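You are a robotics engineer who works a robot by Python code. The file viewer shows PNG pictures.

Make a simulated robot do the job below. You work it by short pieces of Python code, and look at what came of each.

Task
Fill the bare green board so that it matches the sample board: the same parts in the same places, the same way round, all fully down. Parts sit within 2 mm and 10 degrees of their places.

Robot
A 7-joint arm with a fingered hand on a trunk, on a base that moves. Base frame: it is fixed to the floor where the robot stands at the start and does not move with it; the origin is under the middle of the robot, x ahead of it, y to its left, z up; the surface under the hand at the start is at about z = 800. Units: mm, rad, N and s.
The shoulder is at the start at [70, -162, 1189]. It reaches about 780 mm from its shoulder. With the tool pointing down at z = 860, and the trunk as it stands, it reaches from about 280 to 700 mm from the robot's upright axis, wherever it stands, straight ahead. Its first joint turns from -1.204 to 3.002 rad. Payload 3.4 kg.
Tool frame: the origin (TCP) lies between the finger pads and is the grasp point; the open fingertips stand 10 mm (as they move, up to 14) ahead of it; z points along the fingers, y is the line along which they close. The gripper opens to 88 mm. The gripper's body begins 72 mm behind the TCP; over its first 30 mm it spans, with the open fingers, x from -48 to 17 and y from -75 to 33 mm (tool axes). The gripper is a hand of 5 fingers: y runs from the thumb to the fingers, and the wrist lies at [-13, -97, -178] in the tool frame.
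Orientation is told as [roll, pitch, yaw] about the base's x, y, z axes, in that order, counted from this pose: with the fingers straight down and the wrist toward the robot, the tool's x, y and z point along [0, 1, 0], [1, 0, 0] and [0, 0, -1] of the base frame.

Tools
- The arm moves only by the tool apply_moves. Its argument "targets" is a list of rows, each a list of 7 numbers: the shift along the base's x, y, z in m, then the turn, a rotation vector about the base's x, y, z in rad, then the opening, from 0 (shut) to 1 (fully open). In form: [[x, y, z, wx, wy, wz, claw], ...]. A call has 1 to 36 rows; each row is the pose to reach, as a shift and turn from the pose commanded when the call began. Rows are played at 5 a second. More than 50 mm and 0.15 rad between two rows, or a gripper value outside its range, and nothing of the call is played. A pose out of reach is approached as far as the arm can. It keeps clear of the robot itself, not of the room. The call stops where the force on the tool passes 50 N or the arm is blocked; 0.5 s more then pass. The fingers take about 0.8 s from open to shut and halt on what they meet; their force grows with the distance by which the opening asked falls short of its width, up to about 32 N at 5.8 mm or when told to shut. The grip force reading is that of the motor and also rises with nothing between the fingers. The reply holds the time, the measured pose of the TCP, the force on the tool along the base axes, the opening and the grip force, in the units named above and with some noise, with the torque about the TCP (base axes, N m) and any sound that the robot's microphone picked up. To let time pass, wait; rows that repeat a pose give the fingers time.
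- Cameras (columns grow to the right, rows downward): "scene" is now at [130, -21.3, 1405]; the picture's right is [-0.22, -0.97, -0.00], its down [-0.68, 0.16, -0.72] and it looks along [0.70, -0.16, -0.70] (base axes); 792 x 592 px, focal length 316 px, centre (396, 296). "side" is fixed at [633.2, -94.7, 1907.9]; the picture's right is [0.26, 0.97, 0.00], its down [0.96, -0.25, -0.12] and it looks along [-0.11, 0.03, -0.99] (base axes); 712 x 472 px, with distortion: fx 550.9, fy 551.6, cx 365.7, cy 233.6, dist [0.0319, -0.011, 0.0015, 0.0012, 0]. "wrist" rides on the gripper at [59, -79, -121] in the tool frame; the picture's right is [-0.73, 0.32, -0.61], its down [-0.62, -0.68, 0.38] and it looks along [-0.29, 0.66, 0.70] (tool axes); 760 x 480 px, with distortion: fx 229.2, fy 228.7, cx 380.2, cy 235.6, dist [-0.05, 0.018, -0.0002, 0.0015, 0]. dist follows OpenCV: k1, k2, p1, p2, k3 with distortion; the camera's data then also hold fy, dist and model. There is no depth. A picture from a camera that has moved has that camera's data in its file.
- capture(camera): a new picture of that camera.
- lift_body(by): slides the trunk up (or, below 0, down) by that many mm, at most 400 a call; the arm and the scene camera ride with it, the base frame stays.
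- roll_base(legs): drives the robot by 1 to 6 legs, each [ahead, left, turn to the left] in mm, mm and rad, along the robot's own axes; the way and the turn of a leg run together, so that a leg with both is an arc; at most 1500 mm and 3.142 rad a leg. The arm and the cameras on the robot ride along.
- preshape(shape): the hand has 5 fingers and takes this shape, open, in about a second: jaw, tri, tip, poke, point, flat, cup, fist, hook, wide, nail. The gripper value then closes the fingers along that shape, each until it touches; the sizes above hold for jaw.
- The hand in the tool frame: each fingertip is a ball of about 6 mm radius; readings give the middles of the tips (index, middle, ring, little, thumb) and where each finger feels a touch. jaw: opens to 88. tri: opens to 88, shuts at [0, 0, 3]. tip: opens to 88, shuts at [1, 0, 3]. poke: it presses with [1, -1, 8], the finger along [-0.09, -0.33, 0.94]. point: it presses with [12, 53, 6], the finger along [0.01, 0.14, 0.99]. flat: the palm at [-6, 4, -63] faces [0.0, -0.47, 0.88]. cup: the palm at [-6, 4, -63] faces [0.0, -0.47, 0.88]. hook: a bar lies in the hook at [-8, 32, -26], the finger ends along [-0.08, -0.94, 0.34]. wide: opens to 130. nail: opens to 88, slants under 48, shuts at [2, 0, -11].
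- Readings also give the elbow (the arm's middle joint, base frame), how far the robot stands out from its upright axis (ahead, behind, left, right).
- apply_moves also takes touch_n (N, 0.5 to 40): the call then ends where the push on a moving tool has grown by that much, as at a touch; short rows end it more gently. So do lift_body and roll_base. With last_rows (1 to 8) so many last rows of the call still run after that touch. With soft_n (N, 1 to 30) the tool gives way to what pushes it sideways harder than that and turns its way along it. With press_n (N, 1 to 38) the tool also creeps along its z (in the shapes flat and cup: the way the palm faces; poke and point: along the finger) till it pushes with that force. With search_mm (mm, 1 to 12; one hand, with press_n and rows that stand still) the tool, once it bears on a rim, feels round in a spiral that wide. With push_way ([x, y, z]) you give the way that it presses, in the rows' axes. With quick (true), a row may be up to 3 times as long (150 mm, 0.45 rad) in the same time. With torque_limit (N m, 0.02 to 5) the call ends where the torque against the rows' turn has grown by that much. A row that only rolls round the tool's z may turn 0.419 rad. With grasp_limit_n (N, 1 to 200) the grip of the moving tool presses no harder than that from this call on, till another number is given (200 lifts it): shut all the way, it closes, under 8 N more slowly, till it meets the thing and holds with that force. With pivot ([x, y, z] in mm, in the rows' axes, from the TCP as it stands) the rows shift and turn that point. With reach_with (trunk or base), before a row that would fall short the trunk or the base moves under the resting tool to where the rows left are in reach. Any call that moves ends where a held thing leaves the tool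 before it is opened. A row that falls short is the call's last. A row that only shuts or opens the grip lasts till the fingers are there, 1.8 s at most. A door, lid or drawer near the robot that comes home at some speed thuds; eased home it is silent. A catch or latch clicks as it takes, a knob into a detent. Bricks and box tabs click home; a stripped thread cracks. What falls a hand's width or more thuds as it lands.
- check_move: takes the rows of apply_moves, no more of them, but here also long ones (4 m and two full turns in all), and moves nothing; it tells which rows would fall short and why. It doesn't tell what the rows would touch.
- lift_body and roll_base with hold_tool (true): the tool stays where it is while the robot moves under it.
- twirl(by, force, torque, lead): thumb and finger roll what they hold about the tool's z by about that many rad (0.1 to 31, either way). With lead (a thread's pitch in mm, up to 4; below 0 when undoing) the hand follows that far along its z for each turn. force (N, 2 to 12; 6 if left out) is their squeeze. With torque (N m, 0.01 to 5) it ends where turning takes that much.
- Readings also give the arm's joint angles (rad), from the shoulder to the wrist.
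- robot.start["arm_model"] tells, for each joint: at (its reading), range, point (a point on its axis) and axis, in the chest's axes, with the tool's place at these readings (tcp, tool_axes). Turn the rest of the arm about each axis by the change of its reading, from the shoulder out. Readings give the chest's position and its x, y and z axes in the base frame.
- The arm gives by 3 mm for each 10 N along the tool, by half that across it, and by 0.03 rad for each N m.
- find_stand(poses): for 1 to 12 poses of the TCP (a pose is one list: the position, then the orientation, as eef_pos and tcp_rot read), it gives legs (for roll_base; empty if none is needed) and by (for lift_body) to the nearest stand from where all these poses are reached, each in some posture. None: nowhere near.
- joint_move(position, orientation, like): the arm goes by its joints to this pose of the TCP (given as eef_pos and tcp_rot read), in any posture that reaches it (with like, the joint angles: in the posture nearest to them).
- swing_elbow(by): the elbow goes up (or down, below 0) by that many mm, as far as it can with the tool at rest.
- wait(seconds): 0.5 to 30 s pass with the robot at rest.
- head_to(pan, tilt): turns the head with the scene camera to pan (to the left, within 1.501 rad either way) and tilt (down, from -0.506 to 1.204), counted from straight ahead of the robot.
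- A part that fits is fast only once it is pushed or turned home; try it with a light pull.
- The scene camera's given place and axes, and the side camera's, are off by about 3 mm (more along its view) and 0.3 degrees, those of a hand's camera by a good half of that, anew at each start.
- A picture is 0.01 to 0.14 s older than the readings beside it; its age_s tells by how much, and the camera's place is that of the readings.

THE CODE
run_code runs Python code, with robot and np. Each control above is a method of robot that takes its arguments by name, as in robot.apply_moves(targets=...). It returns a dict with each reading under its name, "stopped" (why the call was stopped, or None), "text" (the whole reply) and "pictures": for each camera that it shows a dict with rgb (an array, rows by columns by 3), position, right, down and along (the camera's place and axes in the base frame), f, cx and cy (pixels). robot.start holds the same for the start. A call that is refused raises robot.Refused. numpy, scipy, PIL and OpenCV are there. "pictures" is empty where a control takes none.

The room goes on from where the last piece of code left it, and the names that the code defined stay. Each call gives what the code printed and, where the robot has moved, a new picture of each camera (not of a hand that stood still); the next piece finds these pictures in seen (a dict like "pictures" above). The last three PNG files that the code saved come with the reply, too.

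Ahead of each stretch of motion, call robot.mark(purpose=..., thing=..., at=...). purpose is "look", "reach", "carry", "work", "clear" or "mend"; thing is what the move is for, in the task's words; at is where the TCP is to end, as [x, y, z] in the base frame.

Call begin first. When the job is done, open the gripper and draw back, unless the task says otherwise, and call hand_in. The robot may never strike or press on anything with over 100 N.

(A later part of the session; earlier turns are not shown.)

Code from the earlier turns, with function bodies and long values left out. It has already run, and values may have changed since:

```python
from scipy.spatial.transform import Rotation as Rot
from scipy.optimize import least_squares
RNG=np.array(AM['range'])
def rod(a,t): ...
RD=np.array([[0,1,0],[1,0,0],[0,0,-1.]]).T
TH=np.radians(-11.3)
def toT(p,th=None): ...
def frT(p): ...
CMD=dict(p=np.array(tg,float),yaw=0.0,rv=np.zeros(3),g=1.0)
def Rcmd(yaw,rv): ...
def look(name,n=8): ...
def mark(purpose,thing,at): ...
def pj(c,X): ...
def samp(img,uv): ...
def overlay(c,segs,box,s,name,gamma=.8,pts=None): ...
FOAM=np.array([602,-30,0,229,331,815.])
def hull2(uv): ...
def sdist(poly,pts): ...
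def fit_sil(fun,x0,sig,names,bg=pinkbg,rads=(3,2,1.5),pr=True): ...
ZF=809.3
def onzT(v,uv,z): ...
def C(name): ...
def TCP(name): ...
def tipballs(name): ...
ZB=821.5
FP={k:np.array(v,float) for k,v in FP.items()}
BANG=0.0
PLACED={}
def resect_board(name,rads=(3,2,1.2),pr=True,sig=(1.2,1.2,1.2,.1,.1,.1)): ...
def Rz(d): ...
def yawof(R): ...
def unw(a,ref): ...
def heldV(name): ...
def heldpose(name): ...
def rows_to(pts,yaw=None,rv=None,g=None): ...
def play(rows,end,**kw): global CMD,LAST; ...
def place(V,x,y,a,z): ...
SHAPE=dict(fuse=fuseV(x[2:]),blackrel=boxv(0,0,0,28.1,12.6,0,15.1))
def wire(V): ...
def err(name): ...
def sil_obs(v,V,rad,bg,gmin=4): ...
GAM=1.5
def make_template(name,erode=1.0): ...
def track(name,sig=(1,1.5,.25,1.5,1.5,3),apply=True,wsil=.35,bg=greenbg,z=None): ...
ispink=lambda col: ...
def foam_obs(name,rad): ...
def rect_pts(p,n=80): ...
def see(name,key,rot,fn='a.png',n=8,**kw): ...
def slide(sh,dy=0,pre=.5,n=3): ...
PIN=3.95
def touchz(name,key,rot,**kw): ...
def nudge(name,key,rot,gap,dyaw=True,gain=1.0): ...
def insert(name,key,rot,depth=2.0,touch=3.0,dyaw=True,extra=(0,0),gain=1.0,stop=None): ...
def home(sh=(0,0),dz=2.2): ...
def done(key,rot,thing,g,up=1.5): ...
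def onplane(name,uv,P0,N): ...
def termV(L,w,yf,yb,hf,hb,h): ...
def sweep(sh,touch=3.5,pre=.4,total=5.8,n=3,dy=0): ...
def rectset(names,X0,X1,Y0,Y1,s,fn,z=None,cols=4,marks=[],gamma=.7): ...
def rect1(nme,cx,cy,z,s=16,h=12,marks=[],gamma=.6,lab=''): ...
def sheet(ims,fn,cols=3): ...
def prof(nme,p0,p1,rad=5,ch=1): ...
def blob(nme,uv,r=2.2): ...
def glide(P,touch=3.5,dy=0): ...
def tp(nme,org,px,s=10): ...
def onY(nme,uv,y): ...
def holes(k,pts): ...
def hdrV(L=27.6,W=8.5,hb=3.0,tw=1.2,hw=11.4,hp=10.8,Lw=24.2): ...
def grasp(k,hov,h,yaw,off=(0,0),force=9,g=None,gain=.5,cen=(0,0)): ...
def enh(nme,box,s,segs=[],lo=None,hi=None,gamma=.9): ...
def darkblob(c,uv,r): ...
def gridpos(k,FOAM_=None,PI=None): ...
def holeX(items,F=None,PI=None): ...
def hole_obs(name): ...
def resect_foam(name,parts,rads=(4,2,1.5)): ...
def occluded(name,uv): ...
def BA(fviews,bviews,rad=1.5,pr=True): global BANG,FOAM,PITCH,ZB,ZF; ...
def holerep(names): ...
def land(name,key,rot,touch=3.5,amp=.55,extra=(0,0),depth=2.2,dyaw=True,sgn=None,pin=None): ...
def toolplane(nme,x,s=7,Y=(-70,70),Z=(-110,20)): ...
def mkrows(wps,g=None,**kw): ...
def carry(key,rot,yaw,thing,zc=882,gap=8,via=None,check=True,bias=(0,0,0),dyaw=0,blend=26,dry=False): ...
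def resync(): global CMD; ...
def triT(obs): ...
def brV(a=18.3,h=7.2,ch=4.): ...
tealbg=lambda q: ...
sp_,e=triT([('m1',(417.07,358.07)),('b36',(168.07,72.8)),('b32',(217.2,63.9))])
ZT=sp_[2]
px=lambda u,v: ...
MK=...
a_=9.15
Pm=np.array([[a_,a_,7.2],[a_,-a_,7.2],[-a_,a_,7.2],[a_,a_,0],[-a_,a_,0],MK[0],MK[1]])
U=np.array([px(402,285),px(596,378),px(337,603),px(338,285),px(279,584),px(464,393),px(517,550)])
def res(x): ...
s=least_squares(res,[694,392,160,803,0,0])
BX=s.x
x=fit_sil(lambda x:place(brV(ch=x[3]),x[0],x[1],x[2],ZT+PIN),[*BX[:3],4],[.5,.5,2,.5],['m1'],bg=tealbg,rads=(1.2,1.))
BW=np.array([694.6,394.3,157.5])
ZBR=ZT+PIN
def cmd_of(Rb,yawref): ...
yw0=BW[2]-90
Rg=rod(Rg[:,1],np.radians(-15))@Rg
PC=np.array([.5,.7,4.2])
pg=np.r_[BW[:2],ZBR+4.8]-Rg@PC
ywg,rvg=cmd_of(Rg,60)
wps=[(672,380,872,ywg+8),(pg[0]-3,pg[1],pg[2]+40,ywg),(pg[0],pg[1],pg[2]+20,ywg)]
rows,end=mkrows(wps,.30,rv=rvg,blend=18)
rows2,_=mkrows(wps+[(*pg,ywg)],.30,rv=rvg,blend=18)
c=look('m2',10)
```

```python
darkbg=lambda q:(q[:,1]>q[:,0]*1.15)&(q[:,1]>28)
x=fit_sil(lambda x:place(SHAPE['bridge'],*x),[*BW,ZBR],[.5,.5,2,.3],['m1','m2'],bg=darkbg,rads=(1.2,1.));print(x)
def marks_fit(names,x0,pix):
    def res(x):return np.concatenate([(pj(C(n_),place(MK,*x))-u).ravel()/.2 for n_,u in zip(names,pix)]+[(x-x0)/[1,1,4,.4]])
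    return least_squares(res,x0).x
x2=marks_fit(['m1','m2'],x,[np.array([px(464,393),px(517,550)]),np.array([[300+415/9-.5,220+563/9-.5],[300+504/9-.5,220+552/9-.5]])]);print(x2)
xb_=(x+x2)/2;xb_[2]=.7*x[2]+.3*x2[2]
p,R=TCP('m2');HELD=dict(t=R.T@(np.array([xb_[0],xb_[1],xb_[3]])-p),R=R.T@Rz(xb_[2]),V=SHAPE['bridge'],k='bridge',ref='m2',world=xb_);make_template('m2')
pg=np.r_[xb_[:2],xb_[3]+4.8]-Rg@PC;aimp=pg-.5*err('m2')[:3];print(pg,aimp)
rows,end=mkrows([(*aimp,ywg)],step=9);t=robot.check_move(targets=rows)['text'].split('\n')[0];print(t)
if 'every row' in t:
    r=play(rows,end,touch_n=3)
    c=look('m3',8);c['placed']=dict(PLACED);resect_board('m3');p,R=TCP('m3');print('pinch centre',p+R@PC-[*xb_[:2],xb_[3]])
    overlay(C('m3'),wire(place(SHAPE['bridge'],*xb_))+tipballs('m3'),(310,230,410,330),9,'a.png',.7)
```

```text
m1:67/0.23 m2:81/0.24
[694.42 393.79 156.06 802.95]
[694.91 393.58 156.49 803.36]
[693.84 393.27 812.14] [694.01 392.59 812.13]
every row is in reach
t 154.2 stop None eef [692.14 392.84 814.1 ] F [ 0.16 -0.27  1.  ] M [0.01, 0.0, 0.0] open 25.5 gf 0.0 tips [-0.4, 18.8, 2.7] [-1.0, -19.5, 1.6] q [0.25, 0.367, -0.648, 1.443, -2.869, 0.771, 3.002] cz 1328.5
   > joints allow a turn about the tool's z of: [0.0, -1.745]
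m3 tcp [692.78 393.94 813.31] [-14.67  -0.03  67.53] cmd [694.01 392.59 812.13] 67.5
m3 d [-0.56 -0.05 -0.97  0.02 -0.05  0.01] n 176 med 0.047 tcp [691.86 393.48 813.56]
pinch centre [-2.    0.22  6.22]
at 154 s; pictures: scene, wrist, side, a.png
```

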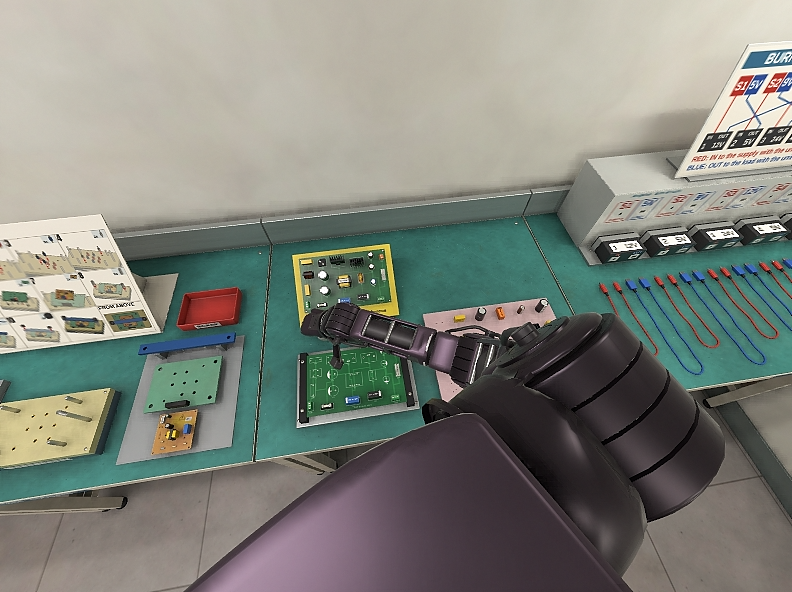

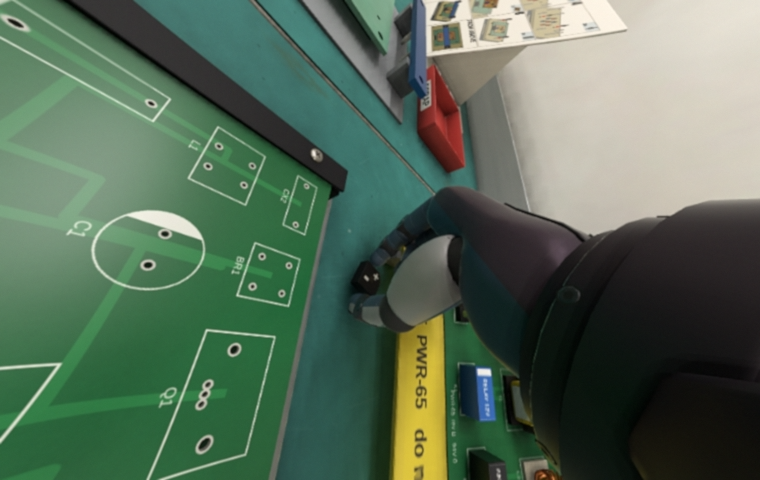

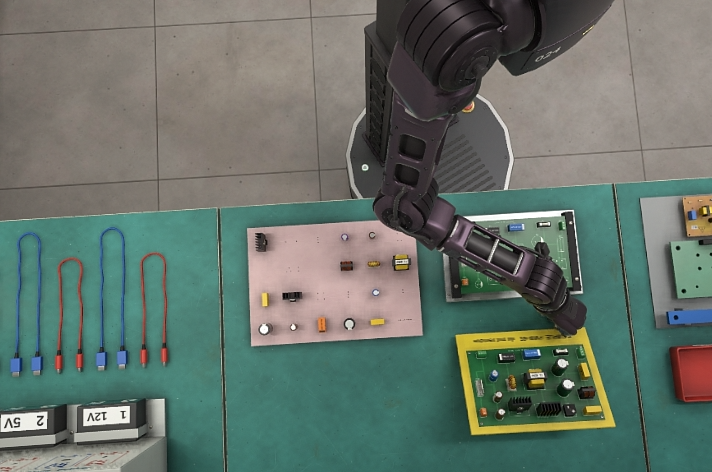

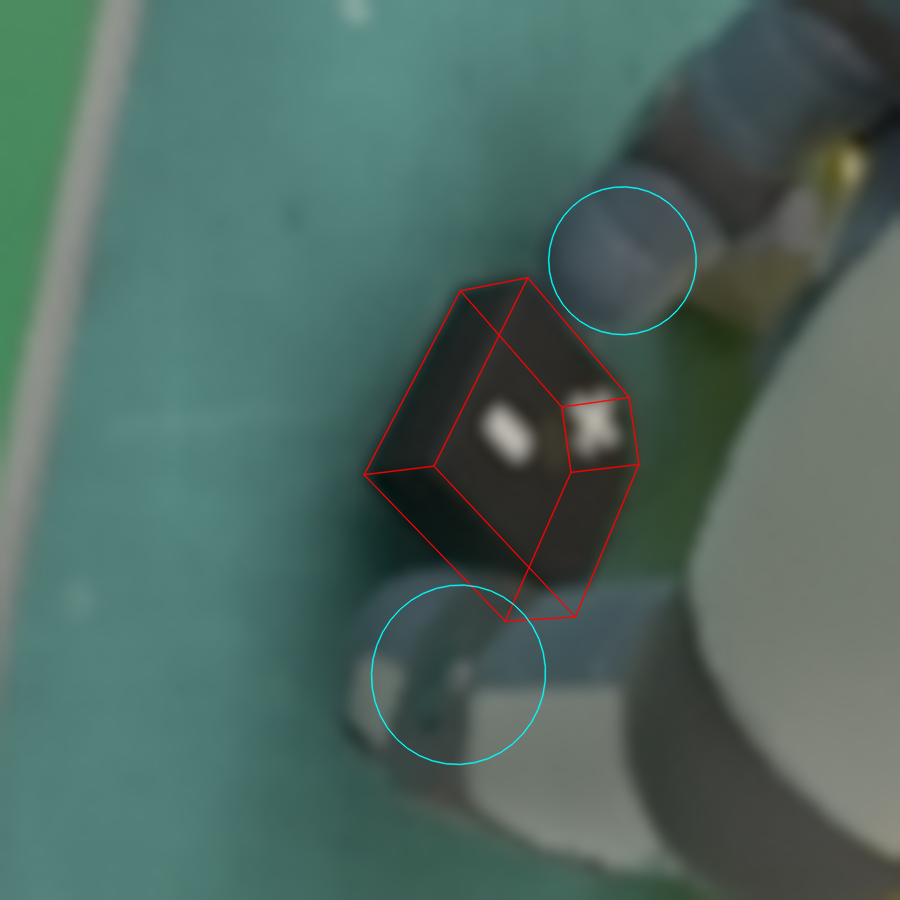

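```python
a=toT(CMD['p']);rows,end=rows_to([a+[.9,-.2,-.8],a+[1.6,-.3,-1.5]]);rows+=[rows[-1][:6]+[0.]]*2;end['g']=0.
play(rows,end,grasp_limit_n=6.5)
c=look('m4',8);c['placed']=dict(PLACED);resect_board('m4');p,R=TCP('m4');print('pinch centre',p+R@PC-[*xb_[:2],xb_[3]])
overlay(C('m4'),wire(place(SHAPE['bridge'],*xb_))+tipballs('m4'),(310,230,410,330),9,'a.png',.7)
```

```text
t 156.3 stop None eef [693.53 393.52 811.7 ] F [ 0.12 -0.59  0.2 ] M [-0.01, 0.01, 0.03] open 15.5 gf 6.4 tips [-0.5, 13.9, 2.6] [-1.0, -14.3, 1.6] q [0.253, 0.365, -0.648, 1.429, -2.866, 0.763, 2.997] cz 1328.5
   > mean force: [0.22, 0.04, 0.07]
   > touch: [[0.4, 8.6, 3.2], -, -, -, [0.0, -10.2, 1.5]]
   > joints allow a turn about the tool's z of: [0.0, -1.745]
m4 tcp [694.49 392.67 810.22] [-14.71   0.01  67.53] cmd [695.61 392.29 810.63] 67.5
m4 d [-0.17 -0.99 -1.08 -0.   -0.06 -0.03] n 169 med 0.05 tcp [693.36 393.1  811.06]
pinch centre [-0.49 -0.16  3.72]
at 156 s; pictures: scene, wrist, side, a.png
```

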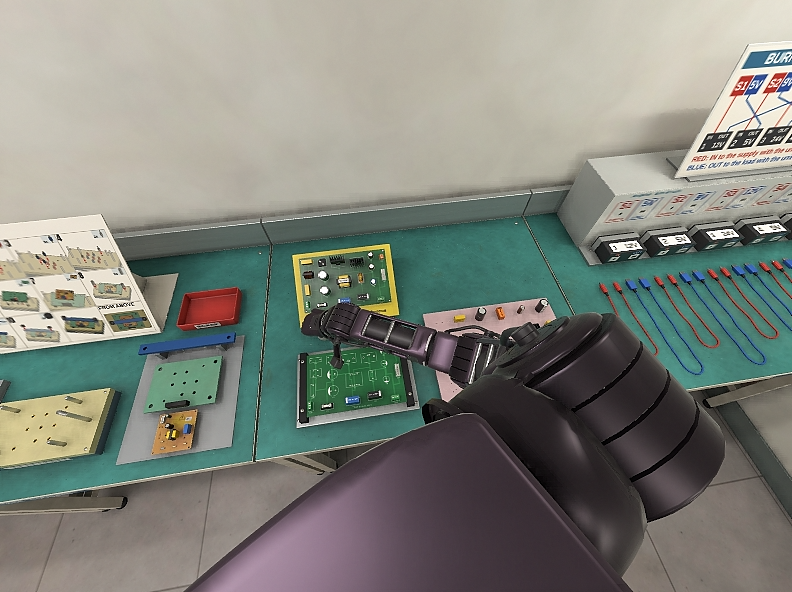

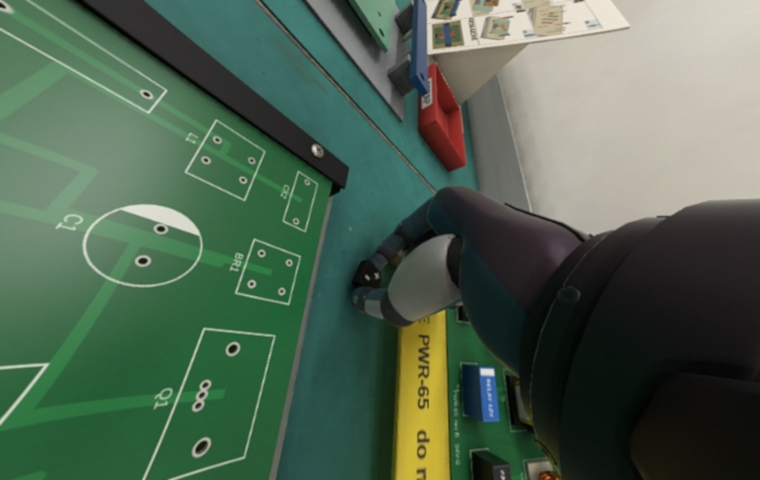

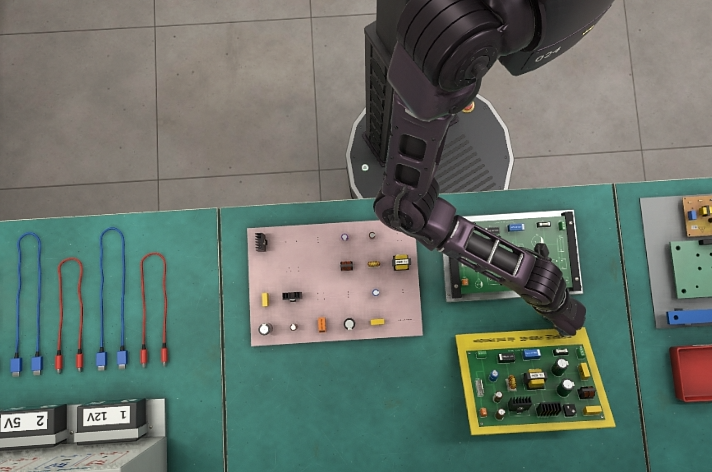

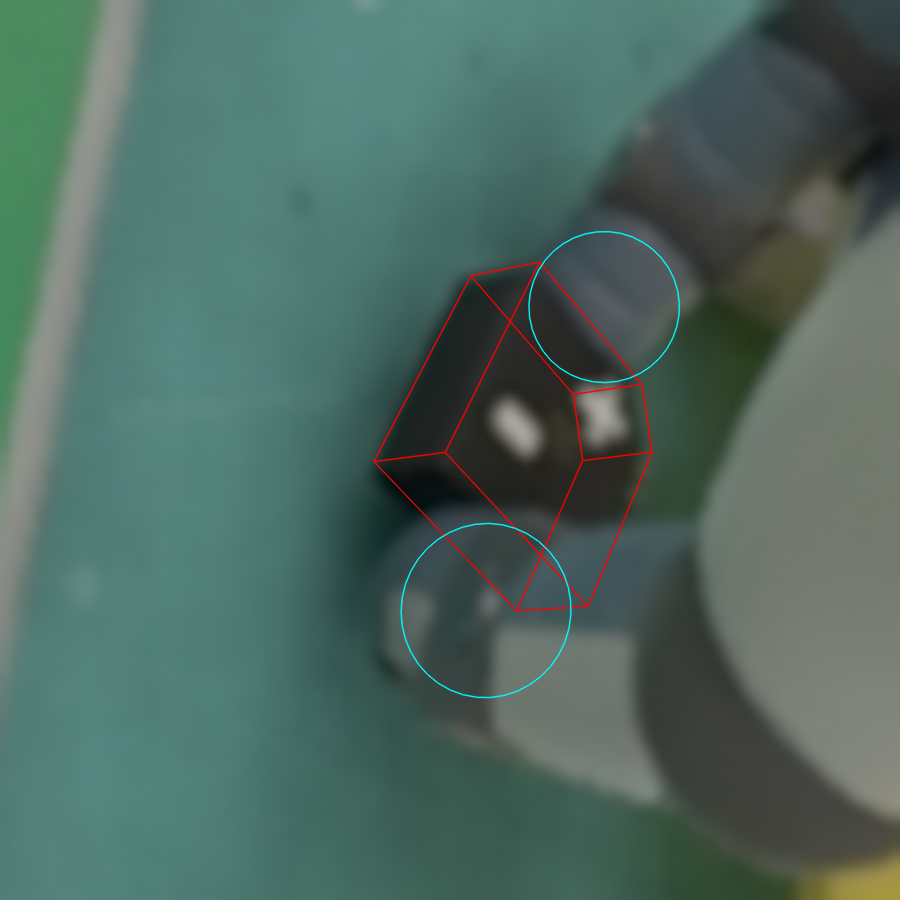

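```python
p,R=TCP('m3');HELD.update(t=R.T@(np.array([xb_[0],xb_[1],xb_[3]])-p),R=R.T@Rz(xb_[2]));make_template('m3')
p,R=TCP('m4');HELD['t0']=R.T@(np.array([xb_[0],xb_[1],xb_[3]])-p);HELD['R0']=R.T@Rz(xb_[2])
track('m4',sig=(.7,.7,.15,1,1,2),bg=darkbg,wsil=.15);make_template('m4');print(HELD['t'],heldpose('m4')[0],np.degrees(Rot.from_matrix(heldpose('m4')[1]).as_euler('xyz')))
def target2(key,rot,gap,yawref):
    Rb=Rz(rot+BANG)@HELD['R'].T;yw,rv=cmd_of(Rb,yawref)
    return np.r_[np.r_[FP[key][:2],ZB+gap]-Rb@HELD['t'],yw],rv
T,rvT=target2('BR',180,7.2,90);print(T,np.degrees(rvT));a=toT(CMD['p'])
wps=[(a[0]-2,a[1],852,CMD['yaw']),(T[0],T[1],852,T[3]),T+[0,0,4,0]]
rows,end=mkrows(wps,rv=rvT,blend=14,step=22,rstep=.07);R0=rows[-1]
for dz in(2,3.3,4):rows.append([R0[0],R0[1],R0[2]-dz/1000]+R0[3:])
end['p']=frT(T[:3]);t=robot.check_move(targets=rows)['text'].split('\n')[0];print(len(rows),t)
if 'every row' in t:
    mark('carry','bridge rectifier',T-[0,0,7.2,0]);r=play(rows,end);see('b39','BR',180,wsil=.3)
```

```text
m4 track [-0.04 -0.65  0.02  0.99 -0.61 -1.52] sd [0.08 0.1  0.14 0.42 0.46 0.22] res 0.036 base shift [-0.05 -0.74  0.05]
[1.02 0.29 7.95] [694.44 392.98 803.11] [  1.34   0.63 157.42]
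[619.98 374.06 839.38  90.24] [ -1.34 -14.1   -0.17]
13 every row is in reach
t 159.3 stop None eef [616.71 375.32 840.7 ] F [ 0.69  0.65 -0.2 ] M [0.0, -0.02, 0.01] open 15.5 gf 6.3 tips [-0.5, 13.9, 2.6] [0.0, -13.7, 1.5] q [0.056, 0.452, -0.541, 1.749, -2.555, 0.869, 2.492] cz 1327.8
   > touch: [[0.1, 8.9, 2.8], -, -, -, [-0.5, -9.6, 2.0]]
   > joints allow a turn about the tool's z of: [0.349, -3.84]
b39 tcp [618.86 374.16 841.27] [-13.96  -1.34  89.8 ] cmd [619.98 374.06 839.38] 90.23810698171081
b39 d [-1.31 -1.12  0.42  0.03  0.02 -0.03] n 240 med 0.053 tcp [617.56 374.72 840.21]
b39 track [ 0.03 -0.4  -0.01 -0.42 -0.24  0.73] sd [0.13 0.17 0.24 0.65 0.71 0.31] res 0.047 base shift [ 0.02 -0.36 -0.01]
b39 base off [-2.46  0.28  8.02] turn needed (deg) [-0.51  0.07  1.09]
arm err [-2.43  0.66  0.83 -0.48]
at 159 s; pictures: scene, wrist, side, a.png
```

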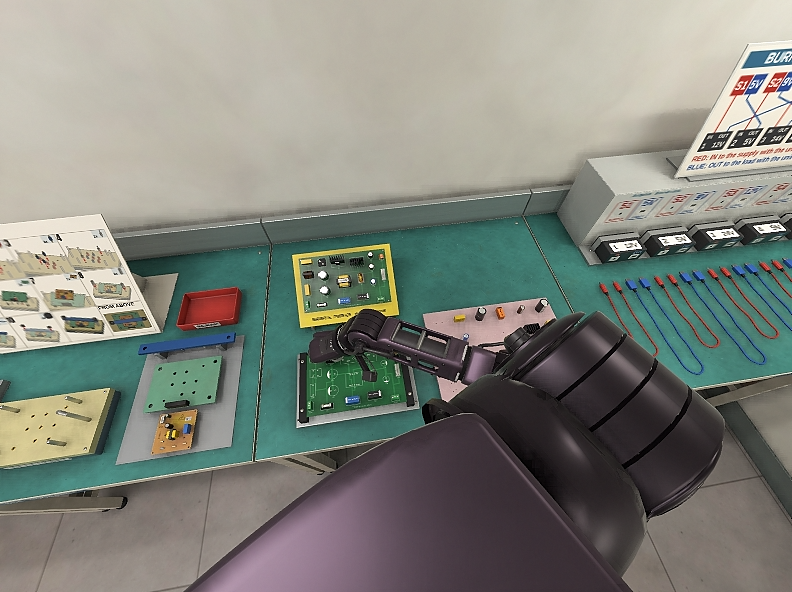

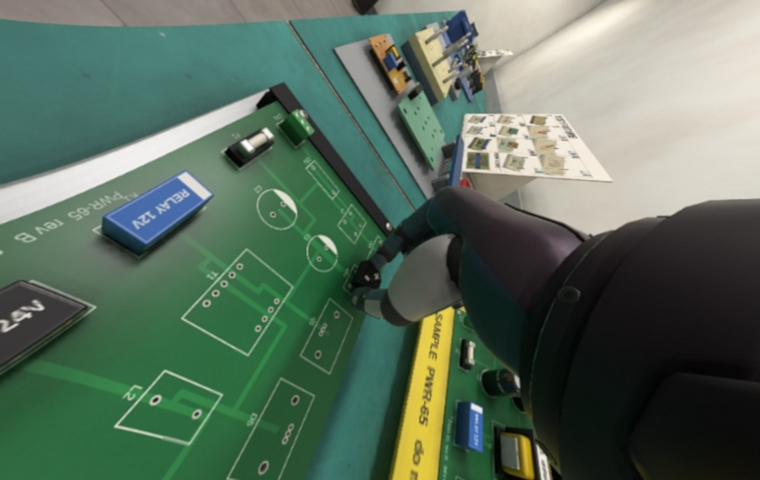

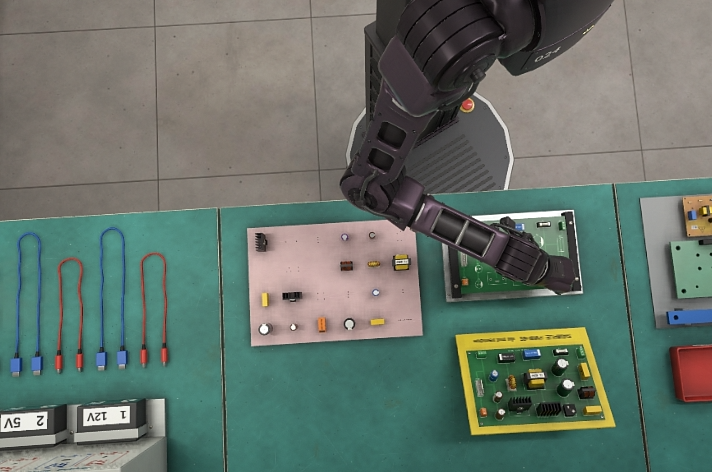

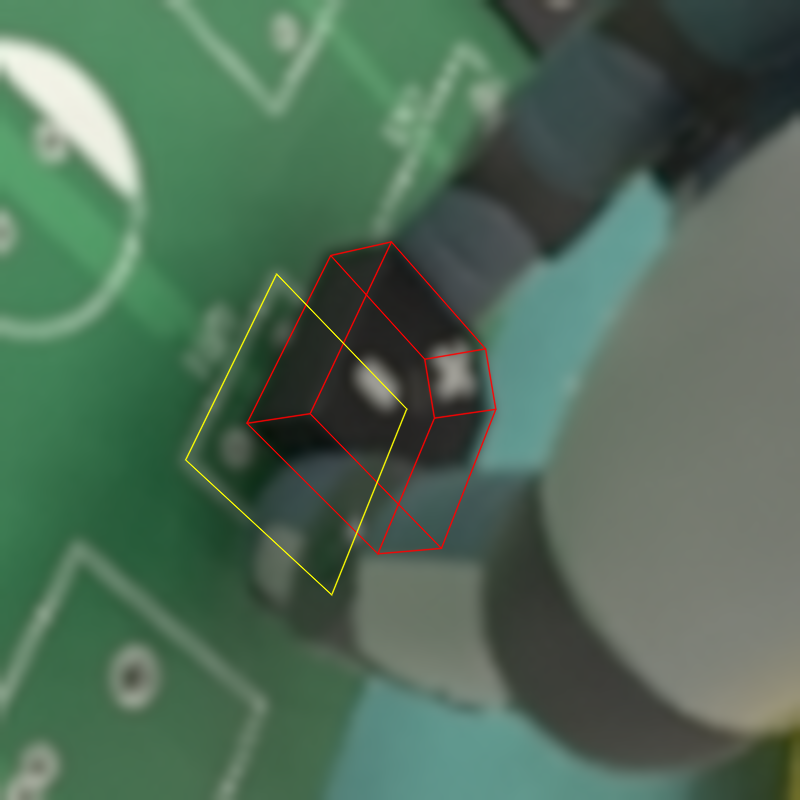

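```python
make_template('b39')
nudge('b39','BR',180,5.4,gain=.85)
see('b40','BR',180,wsil=.3)
```

```text
pins off [-2.46  0.31  8.02] shift [ 2.09 -0.28] 1.09
t 160.0 stop None eef [620.28 374.3  837.4 ] F [ 0.53  0.41 -0.8 ] M [0.02, 0.01, -0.01] open 17.3 gf 6.6 tips [-0.5, 13.9, 2.6] [0.0, -13.7, 1.5] q [0.072, 0.463, -0.553, 1.724, -2.515, 0.853, 2.456] cz 1327.8
   > touch: [[0.1, 9.0, 3.5], -, -, -, [0.0, -9.0, 1.9]]
   > joints allow a turn about the tool's z of: [0.349, -3.84]
b40 tcp [620.12 374.83 837.13] [-13.81  -1.27  91.28] cmd [622.08 373.78 836.76] 91.32564037996102
b40 d [-0.18  0.01 -0.35  0.05 -0.12 -0.02] n 240 med 0.051 tcp [620.12 374.54 837.41]
b40 track [0.35 0.12 0.   0.15 0.56 2.3 ] sd [0.1  0.13 0.18 0.39 0.41 0.18] res 0.024 base shift [ 0.38  0.15 -0.01]
b40 base off [-0.29  0.27  5.14] turn needed (deg) [-0.91 -0.59  1.9 ]
arm err [-1.96  0.76  0.65 -0.11]
at 160 s; pictures: scene, wrist, side, a.png
```

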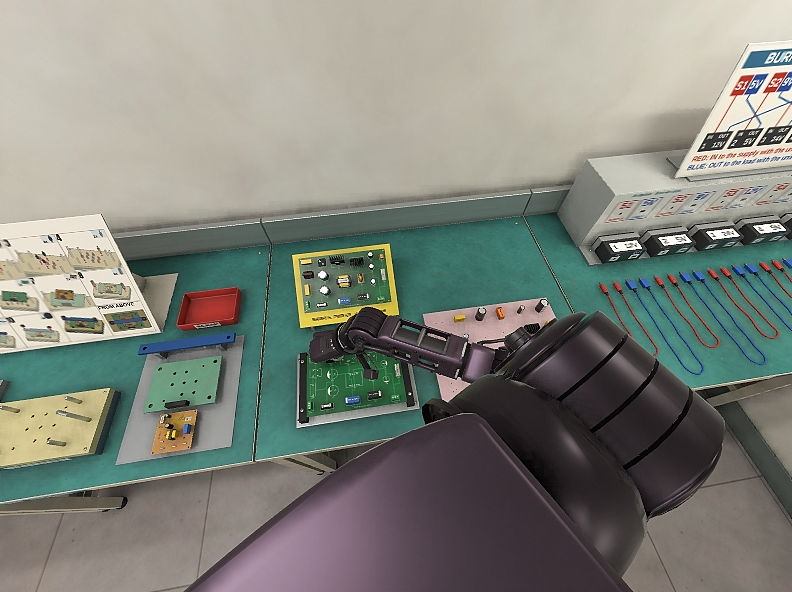

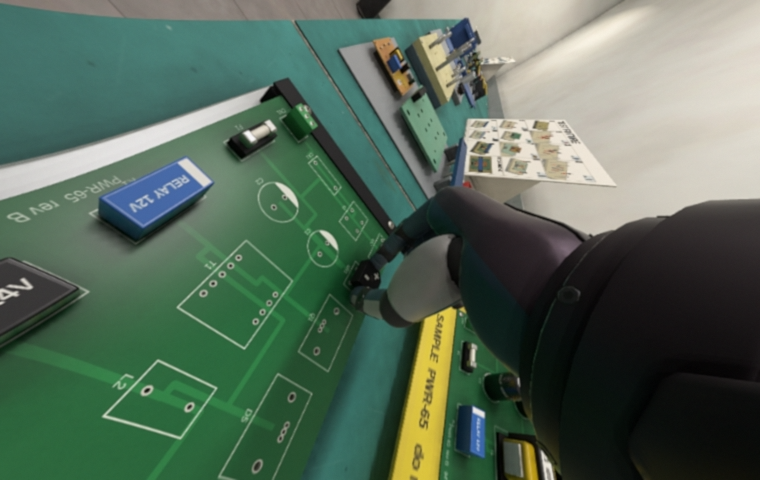

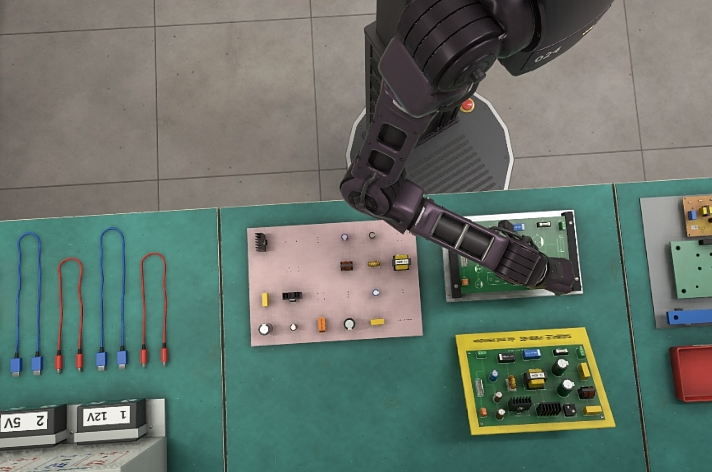

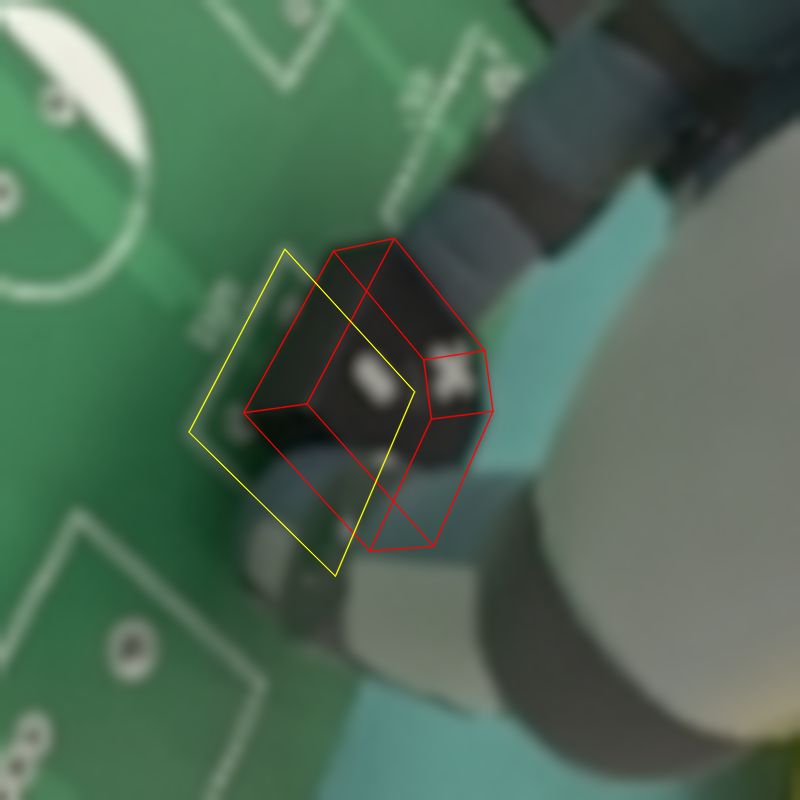

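```python
mark('work','bridge rectifier',(*FP['BR'][:2],835))
land('b40','BR',180,touch=2.5,amp=.5,depth=-1.0,sgn=-1)
see('b41','BR',180,wsil=.3)
```

```text
pins off [-0.32  0.32  5.14] dyaw 1.9 shift [ 0.33 -0.33] sweep dir [ 0.02 -1.  ]
t 161.8 stop stopped in row 6: the force on the tool changed by as much as was asked; the commanded pose now lies on the row's line, as far along as the tool got eef [620.89 373.3  836.2 ] F [-0.69  0.37  1.4 ] M [-0.03, 0.02, -0.03] open 17.5 gf 6.6 tips [-0.5, 13.9, 2.6] [0.0, -13.7, 1.5] q [0.087, 0.471, -0.565, 1.712, -2.485, 0.862, 2.424] cz 1327.8
   > touch: [[0.1, 8.2, 2.5], -, -, -, [-0.3, -10.2, 3.2]]
   > joints allow a turn about the tool's z of: [0.349, -3.84]
   > stopped in row 6: the force on the tool changed by as much as was asked; the commanded pose now lies on the row's line, as far along as the tool got
b41 tcp [620.01 372.92 835.13] [-13.71  -0.66  92.97] cmd [622.41 373.35 835.78] 93.22367947168404
b41 d [ 0.76 -0.28  0.17  0.04 -0.06 -0.03] n 241 med 0.046 tcp [620.44 373.46 835.79]
b41 track [ 0.18  0.85 -0.01 -0.93  1.06  2.65] sd [0.13 0.16 0.23 0.58 0.63 0.3 ] res 0.041 base shift [ 0.25  0.95 -0.03]
b41 base off [ 0.09 -0.08  3.58] turn needed (deg) [-1.38 -1.25  0.28]
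arm err [-1.97  0.11 -0.12 -0.31]
at 162 s; pictures: scene, wrist, side, a.png
```

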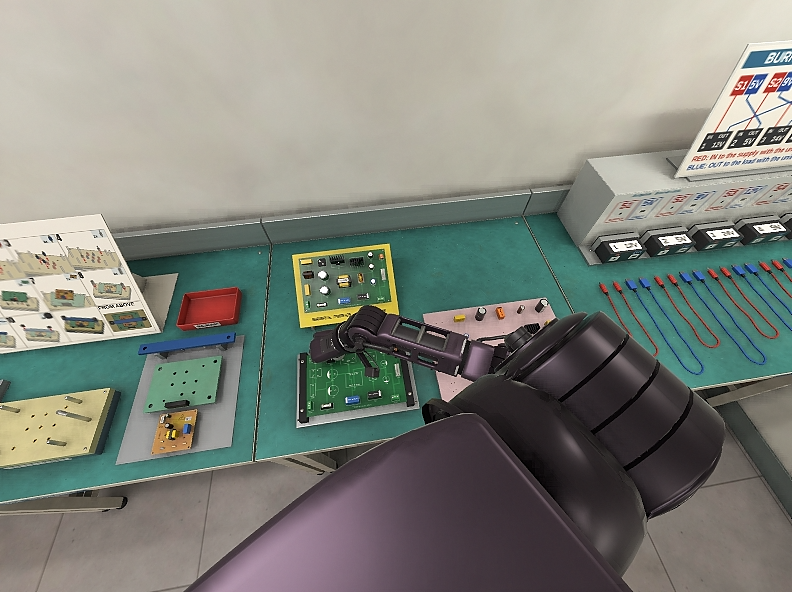

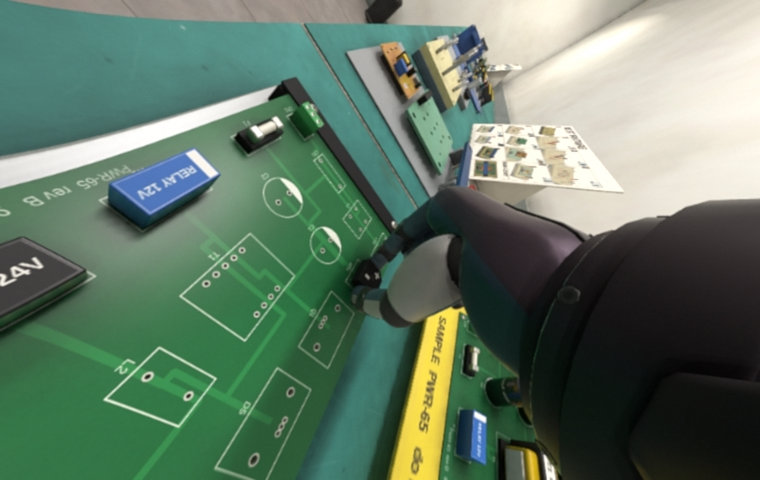

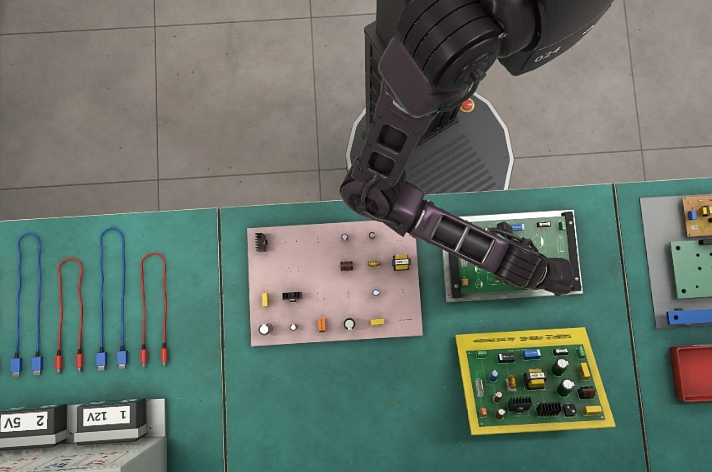

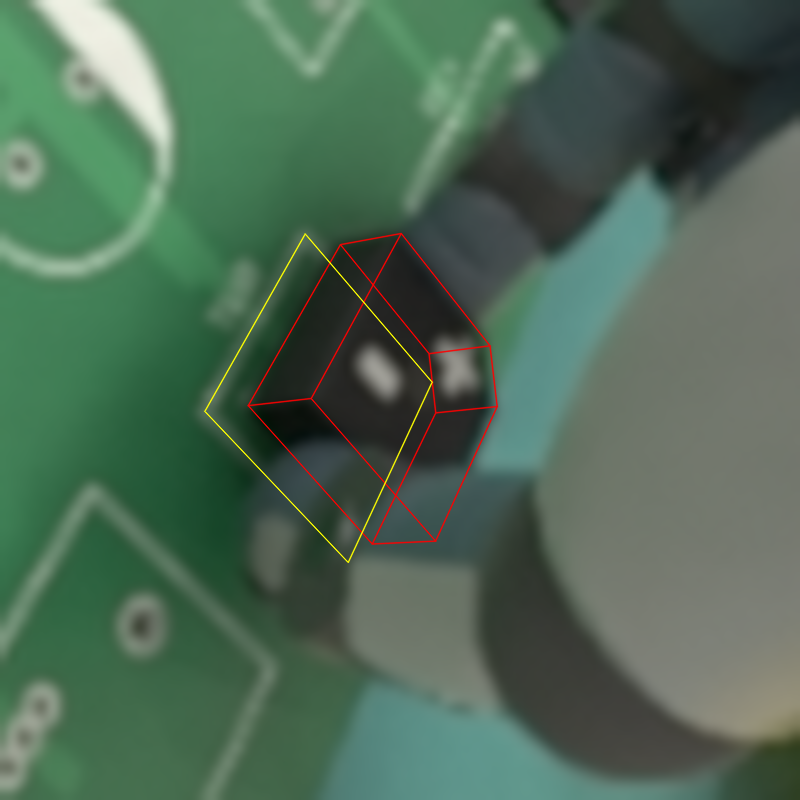

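```python
x,y=FP['BR'][:2]
hs=[(i*6,j*6) for i in(-1,1) for j in(-1,1)]
sheet([rect1(n_,x,y,ZB,s=14,h=14,marks=hs+[(i*10.15,j*10.15) for i in(-1,1) for j in(-1,1)],gamma=.8) for n_ in('m2','m3','m4','b29','b39','b40')],'a.png')
box=(342,252,390,304)
sheet([enh(n_,box,11,lo=5,hi=110,gamma=.7) for n_ in('m3','m4','b39','b40','b41')]+[enh('b41',box,11,wire(heldV('b41')),lo=5,hi=110,gamma=.7)],'b.png')
```

```text
at 162 s; pictures: a.png, b.png
```

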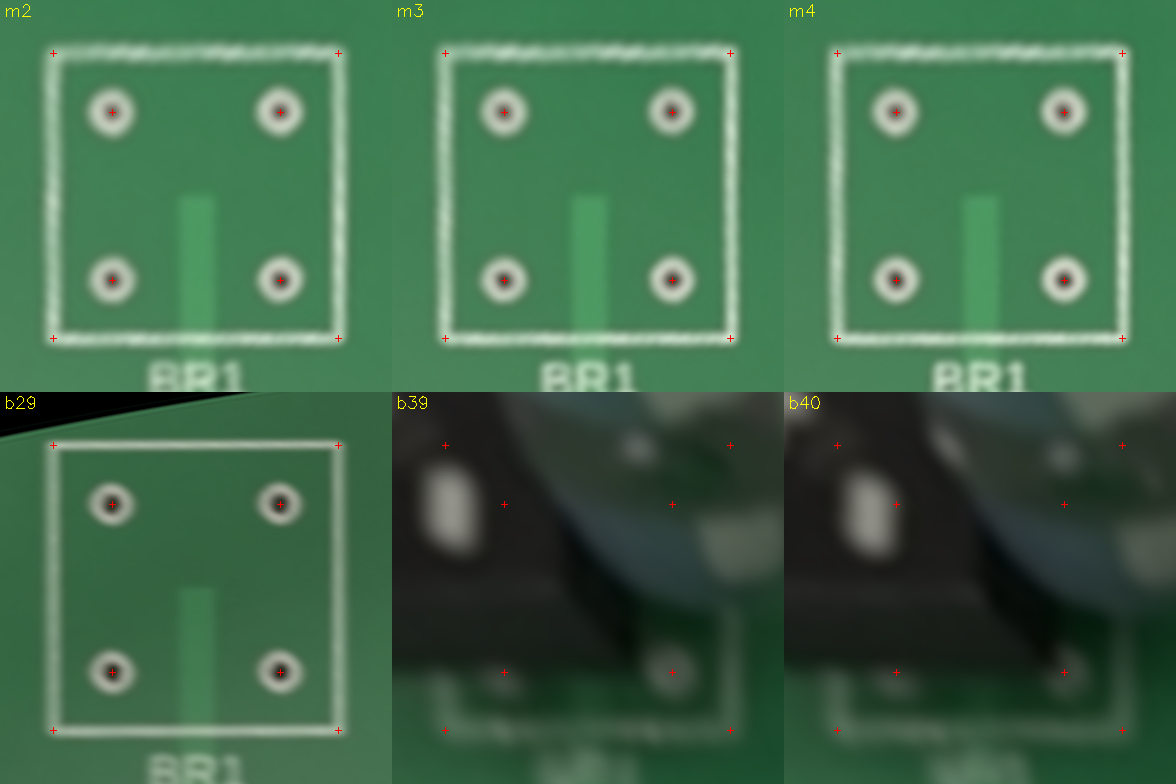

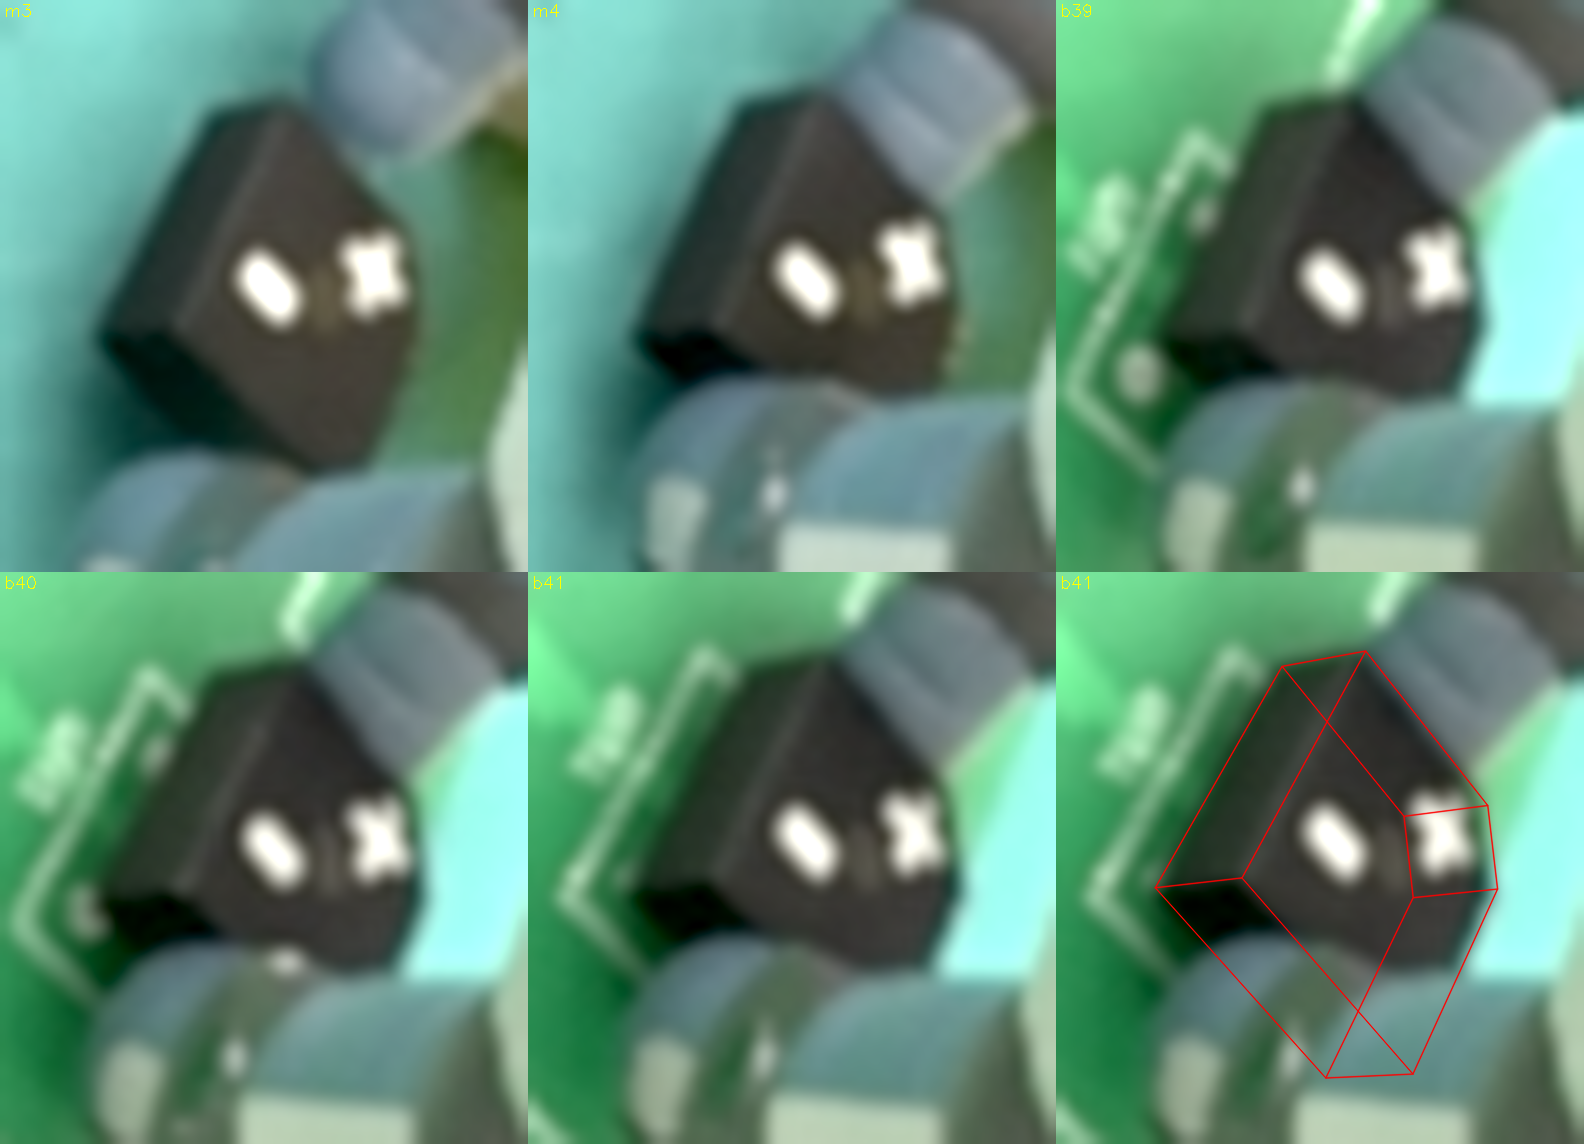

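```python
def bright(nme,uv,r=3.6):
    c=C(nme);u=np.array(uv,float);gx,gy=np.meshgrid(np.arange(-r,r+.01,.25),np.arange(-r,r+.01,.25));rr=np.hypot(gx,gy)
    for i in range(6):
        v=(samp(c['rgb'],np.stack([gx+u[0],gy+u[1]],-1)).mean(-1)/255)**GAM;b=np.percentile(v[rr<r],15);w=np.clip(v-b-.35*(v[rr<r].max()-b),0,None)*(rr<r)
        u=u+[(w*gx).sum()/w.sum(),(w*gy).sum()/w.sum()]
    return u
gb=gridpos('bridge');nm=['f8','g8','m1','m2','m3','b41']
pose0={'f8':[*gb,FOAM[2],ZF],'g8':[*gb,FOAM[2],ZF],'m1':xb_,'m2':xb_,'m3':xb_,'b41':[*heldpose('b41')[0][:2],180,heldpose('b41')[0][2]]}
UM={n_:np.array([bright(n_,u) for u in pj(C(n_),place(MK,*pose0[n_]))]) for n_ in nm}
anybg=lambda q:(q.mean(1)>32)&((q[:,1]>q[:,2]*1.0)&(q[:,1]>q[:,0]*1.12)|ispink(q))
def unpack(x):
    V=brV(x[0],x[1],x[2]);M=np.array([[x[3],x[4],x[1]+x[7]],[x[5],x[6],x[1]+x[7]]])
    P={'f8':[x[8],x[9],x[10],ZF],'m1':x[11:15],'b41':x[15:19]};P['g8']=P['f8'];P['m2']=P['m3']=P['m1'];return V,M,P
x0=np.r_[18,7.2,3.8,MK[0,:2],MK[1,:2],0,gb,FOAM[2],xb_,pose0['b41'][:3],ZB+3.9];sg=np.r_[.4,.5,.5,1,1,1,1,.2,.15,.15,.5,1,1,3,.8,2,2,5,.1];x=x0.copy()
for it in range(3):
    V,M,P=unpack(x);ob={n_:sil_obs(n_,place(V,*P[n_]),1.3,anybg) for n_ in nm}
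    def res(x):
        V,M,P=unpack(x);return np.concatenate([(pj(C(n_),place(M,*P[n_]))-UM[n_]).ravel()/.12 for n_ in nm]+[sdist(hull2(pj(C(n_),place(V,*P[n_]))),ob[n_])/.8 for n_ in nm]+[(x-x0)/sg])
    s=least_squares(res,x,loss='soft_l1');x=s.x
print(x[:8],x[8:11]-[*gb,0],x[11:15]);print('b41 off',x[15:17]-FP['BR'][:2],x[17:19]-[180,ZB]);print(s.fun[:24].round(1),{k:len(v) for k,v in ob.items()})
V,M,P=unpack(x);BRM=M;BRV=V
sheet([enh(n_,box,11,wire(place(V,*P[n_])),lo=5,hi=110,gamma=.7) for n_ in('m3','b41')],'a.png',2)
```

```text
[18.65  7.62  4.7   4.48  2.59 -2.91 -4.36  0.23] [0.01 0.05 0.16] [694.7  393.86 157.15 802.7 ]
b41 off [-0.36 -0.78] [0.19 3.9 ]
[ 0.2  0.9  0.5 -0.6 -0.6 -0.   0.  -0.   0.2  0.6 -0.  -0.3 -0.4 -0.6  0.4  0.2 -0.4  0.3 -0.1  0.7 -1.  -0.   1.  -0.4] {'f8': 87, 'g8': 83, 'm1': 67, 'm2': 68, 'm3': 52, 'b41': 26}
at 162 s; pictures: a.png
```

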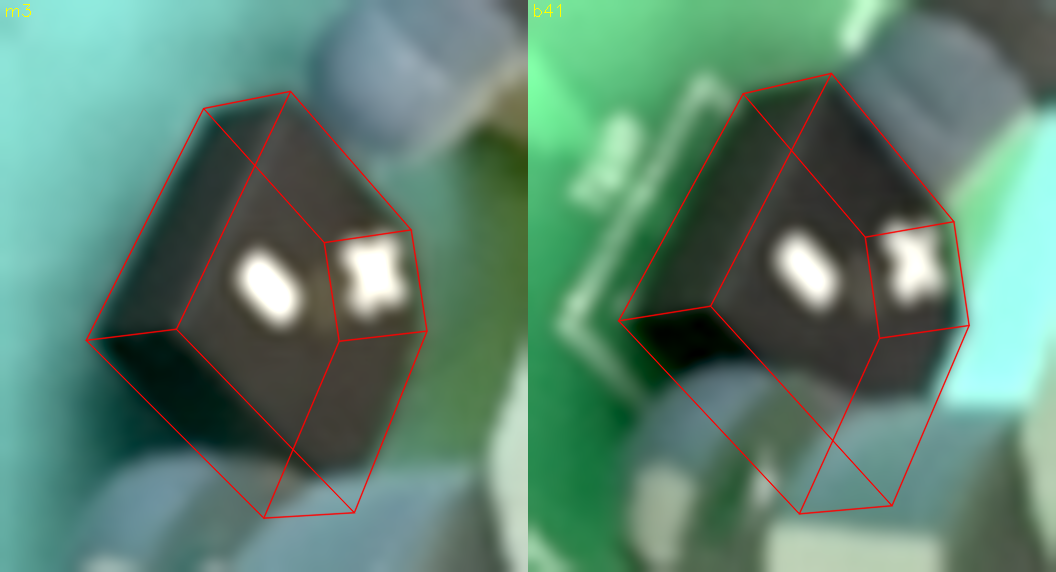

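```python
def brpose(nme,z):
    u=np.array([bright(nme,q) for q in pj(C(nme),place(BRM,*FP['BR'][:2],180,ZB+z))])
    s=least_squares(lambda x:(pj(C(nme),place(BRM,*x,ZB+z))-u).ravel(),[*FP['BR'][:2],180]);return s.x-[*FP['BR'][:2],180]
mark('mend','bridge rectifier',(*FP['BR'][:2],835))
glide([(.2,.5,0),(.35,1.0,-.1),(.5,1.5,-.3),(.55,1.9,-.5),(.55,1.9,-1.1),(.5,1.7,-1.8),(.5,1.6,-2.6)],touch=3.)
see('b42','BR',180,wsil=.3)
for z in(3.9,3.0,2.5):print(z,brpose('b42',z))
```

```text
t 163.8 stop stopped in row 7: the force on the tool changed by as much as was asked; the commanded pose now lies on the row's line, as far along as the tool got eef [620.58 374.87 835.6 ] F [-0.49  0.41  0.3 ] M [-0.01, 0.01, -0.02] open 16.1 gf 6.5 tips [-0.5, 13.9, 2.6] [0.0, -13.7, 1.5] q [0.089, 0.466, -0.565, 1.709, -2.489, 0.864, 2.423] cz 1327.8
   > touch: [[-0.1, 9.1, 3.2], -, -, -, [-0.2, -11.0, 2.6]]
   > joints allow a turn about the tool's z of: [0.349, -3.84]
   > stopped in row 7: the force on the tool changed by as much as was asked; the commanded pose now lies on the row's line, as far along as the tool got
b42 tcp [619.65 374.88 834.83] [-13.68  -0.76  92.92] cmd [622.91 374.95 835.51] 93.22367947168404
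b42 d [ 1.12  0.53 -0.21  0.07  0.03  0.05] n 240 med 0.049 tcp [620.67 374.61 835.64]
b42 track [-0.04  0.29 -0.04 -0.39  0.7   0.38] sd [0.12 0.15 0.22 0.54 0.6  0.26] res 0.035 base shift [ 0.    0.32 -0.06]
b42 base off [0.59 0.46 3.5 ] turn needed (deg) [-0.31 -0.86 -1.78]
arm err [-2.23 -0.33  0.01 -0.32]
3.9 [ 0.04 -0.18  2.7 ]
3.0 [0.75 0.57 2.69]
2.5 [1.14 0.99 2.69]
at 164 s; pictures: scene, wrist, side, a.png
```

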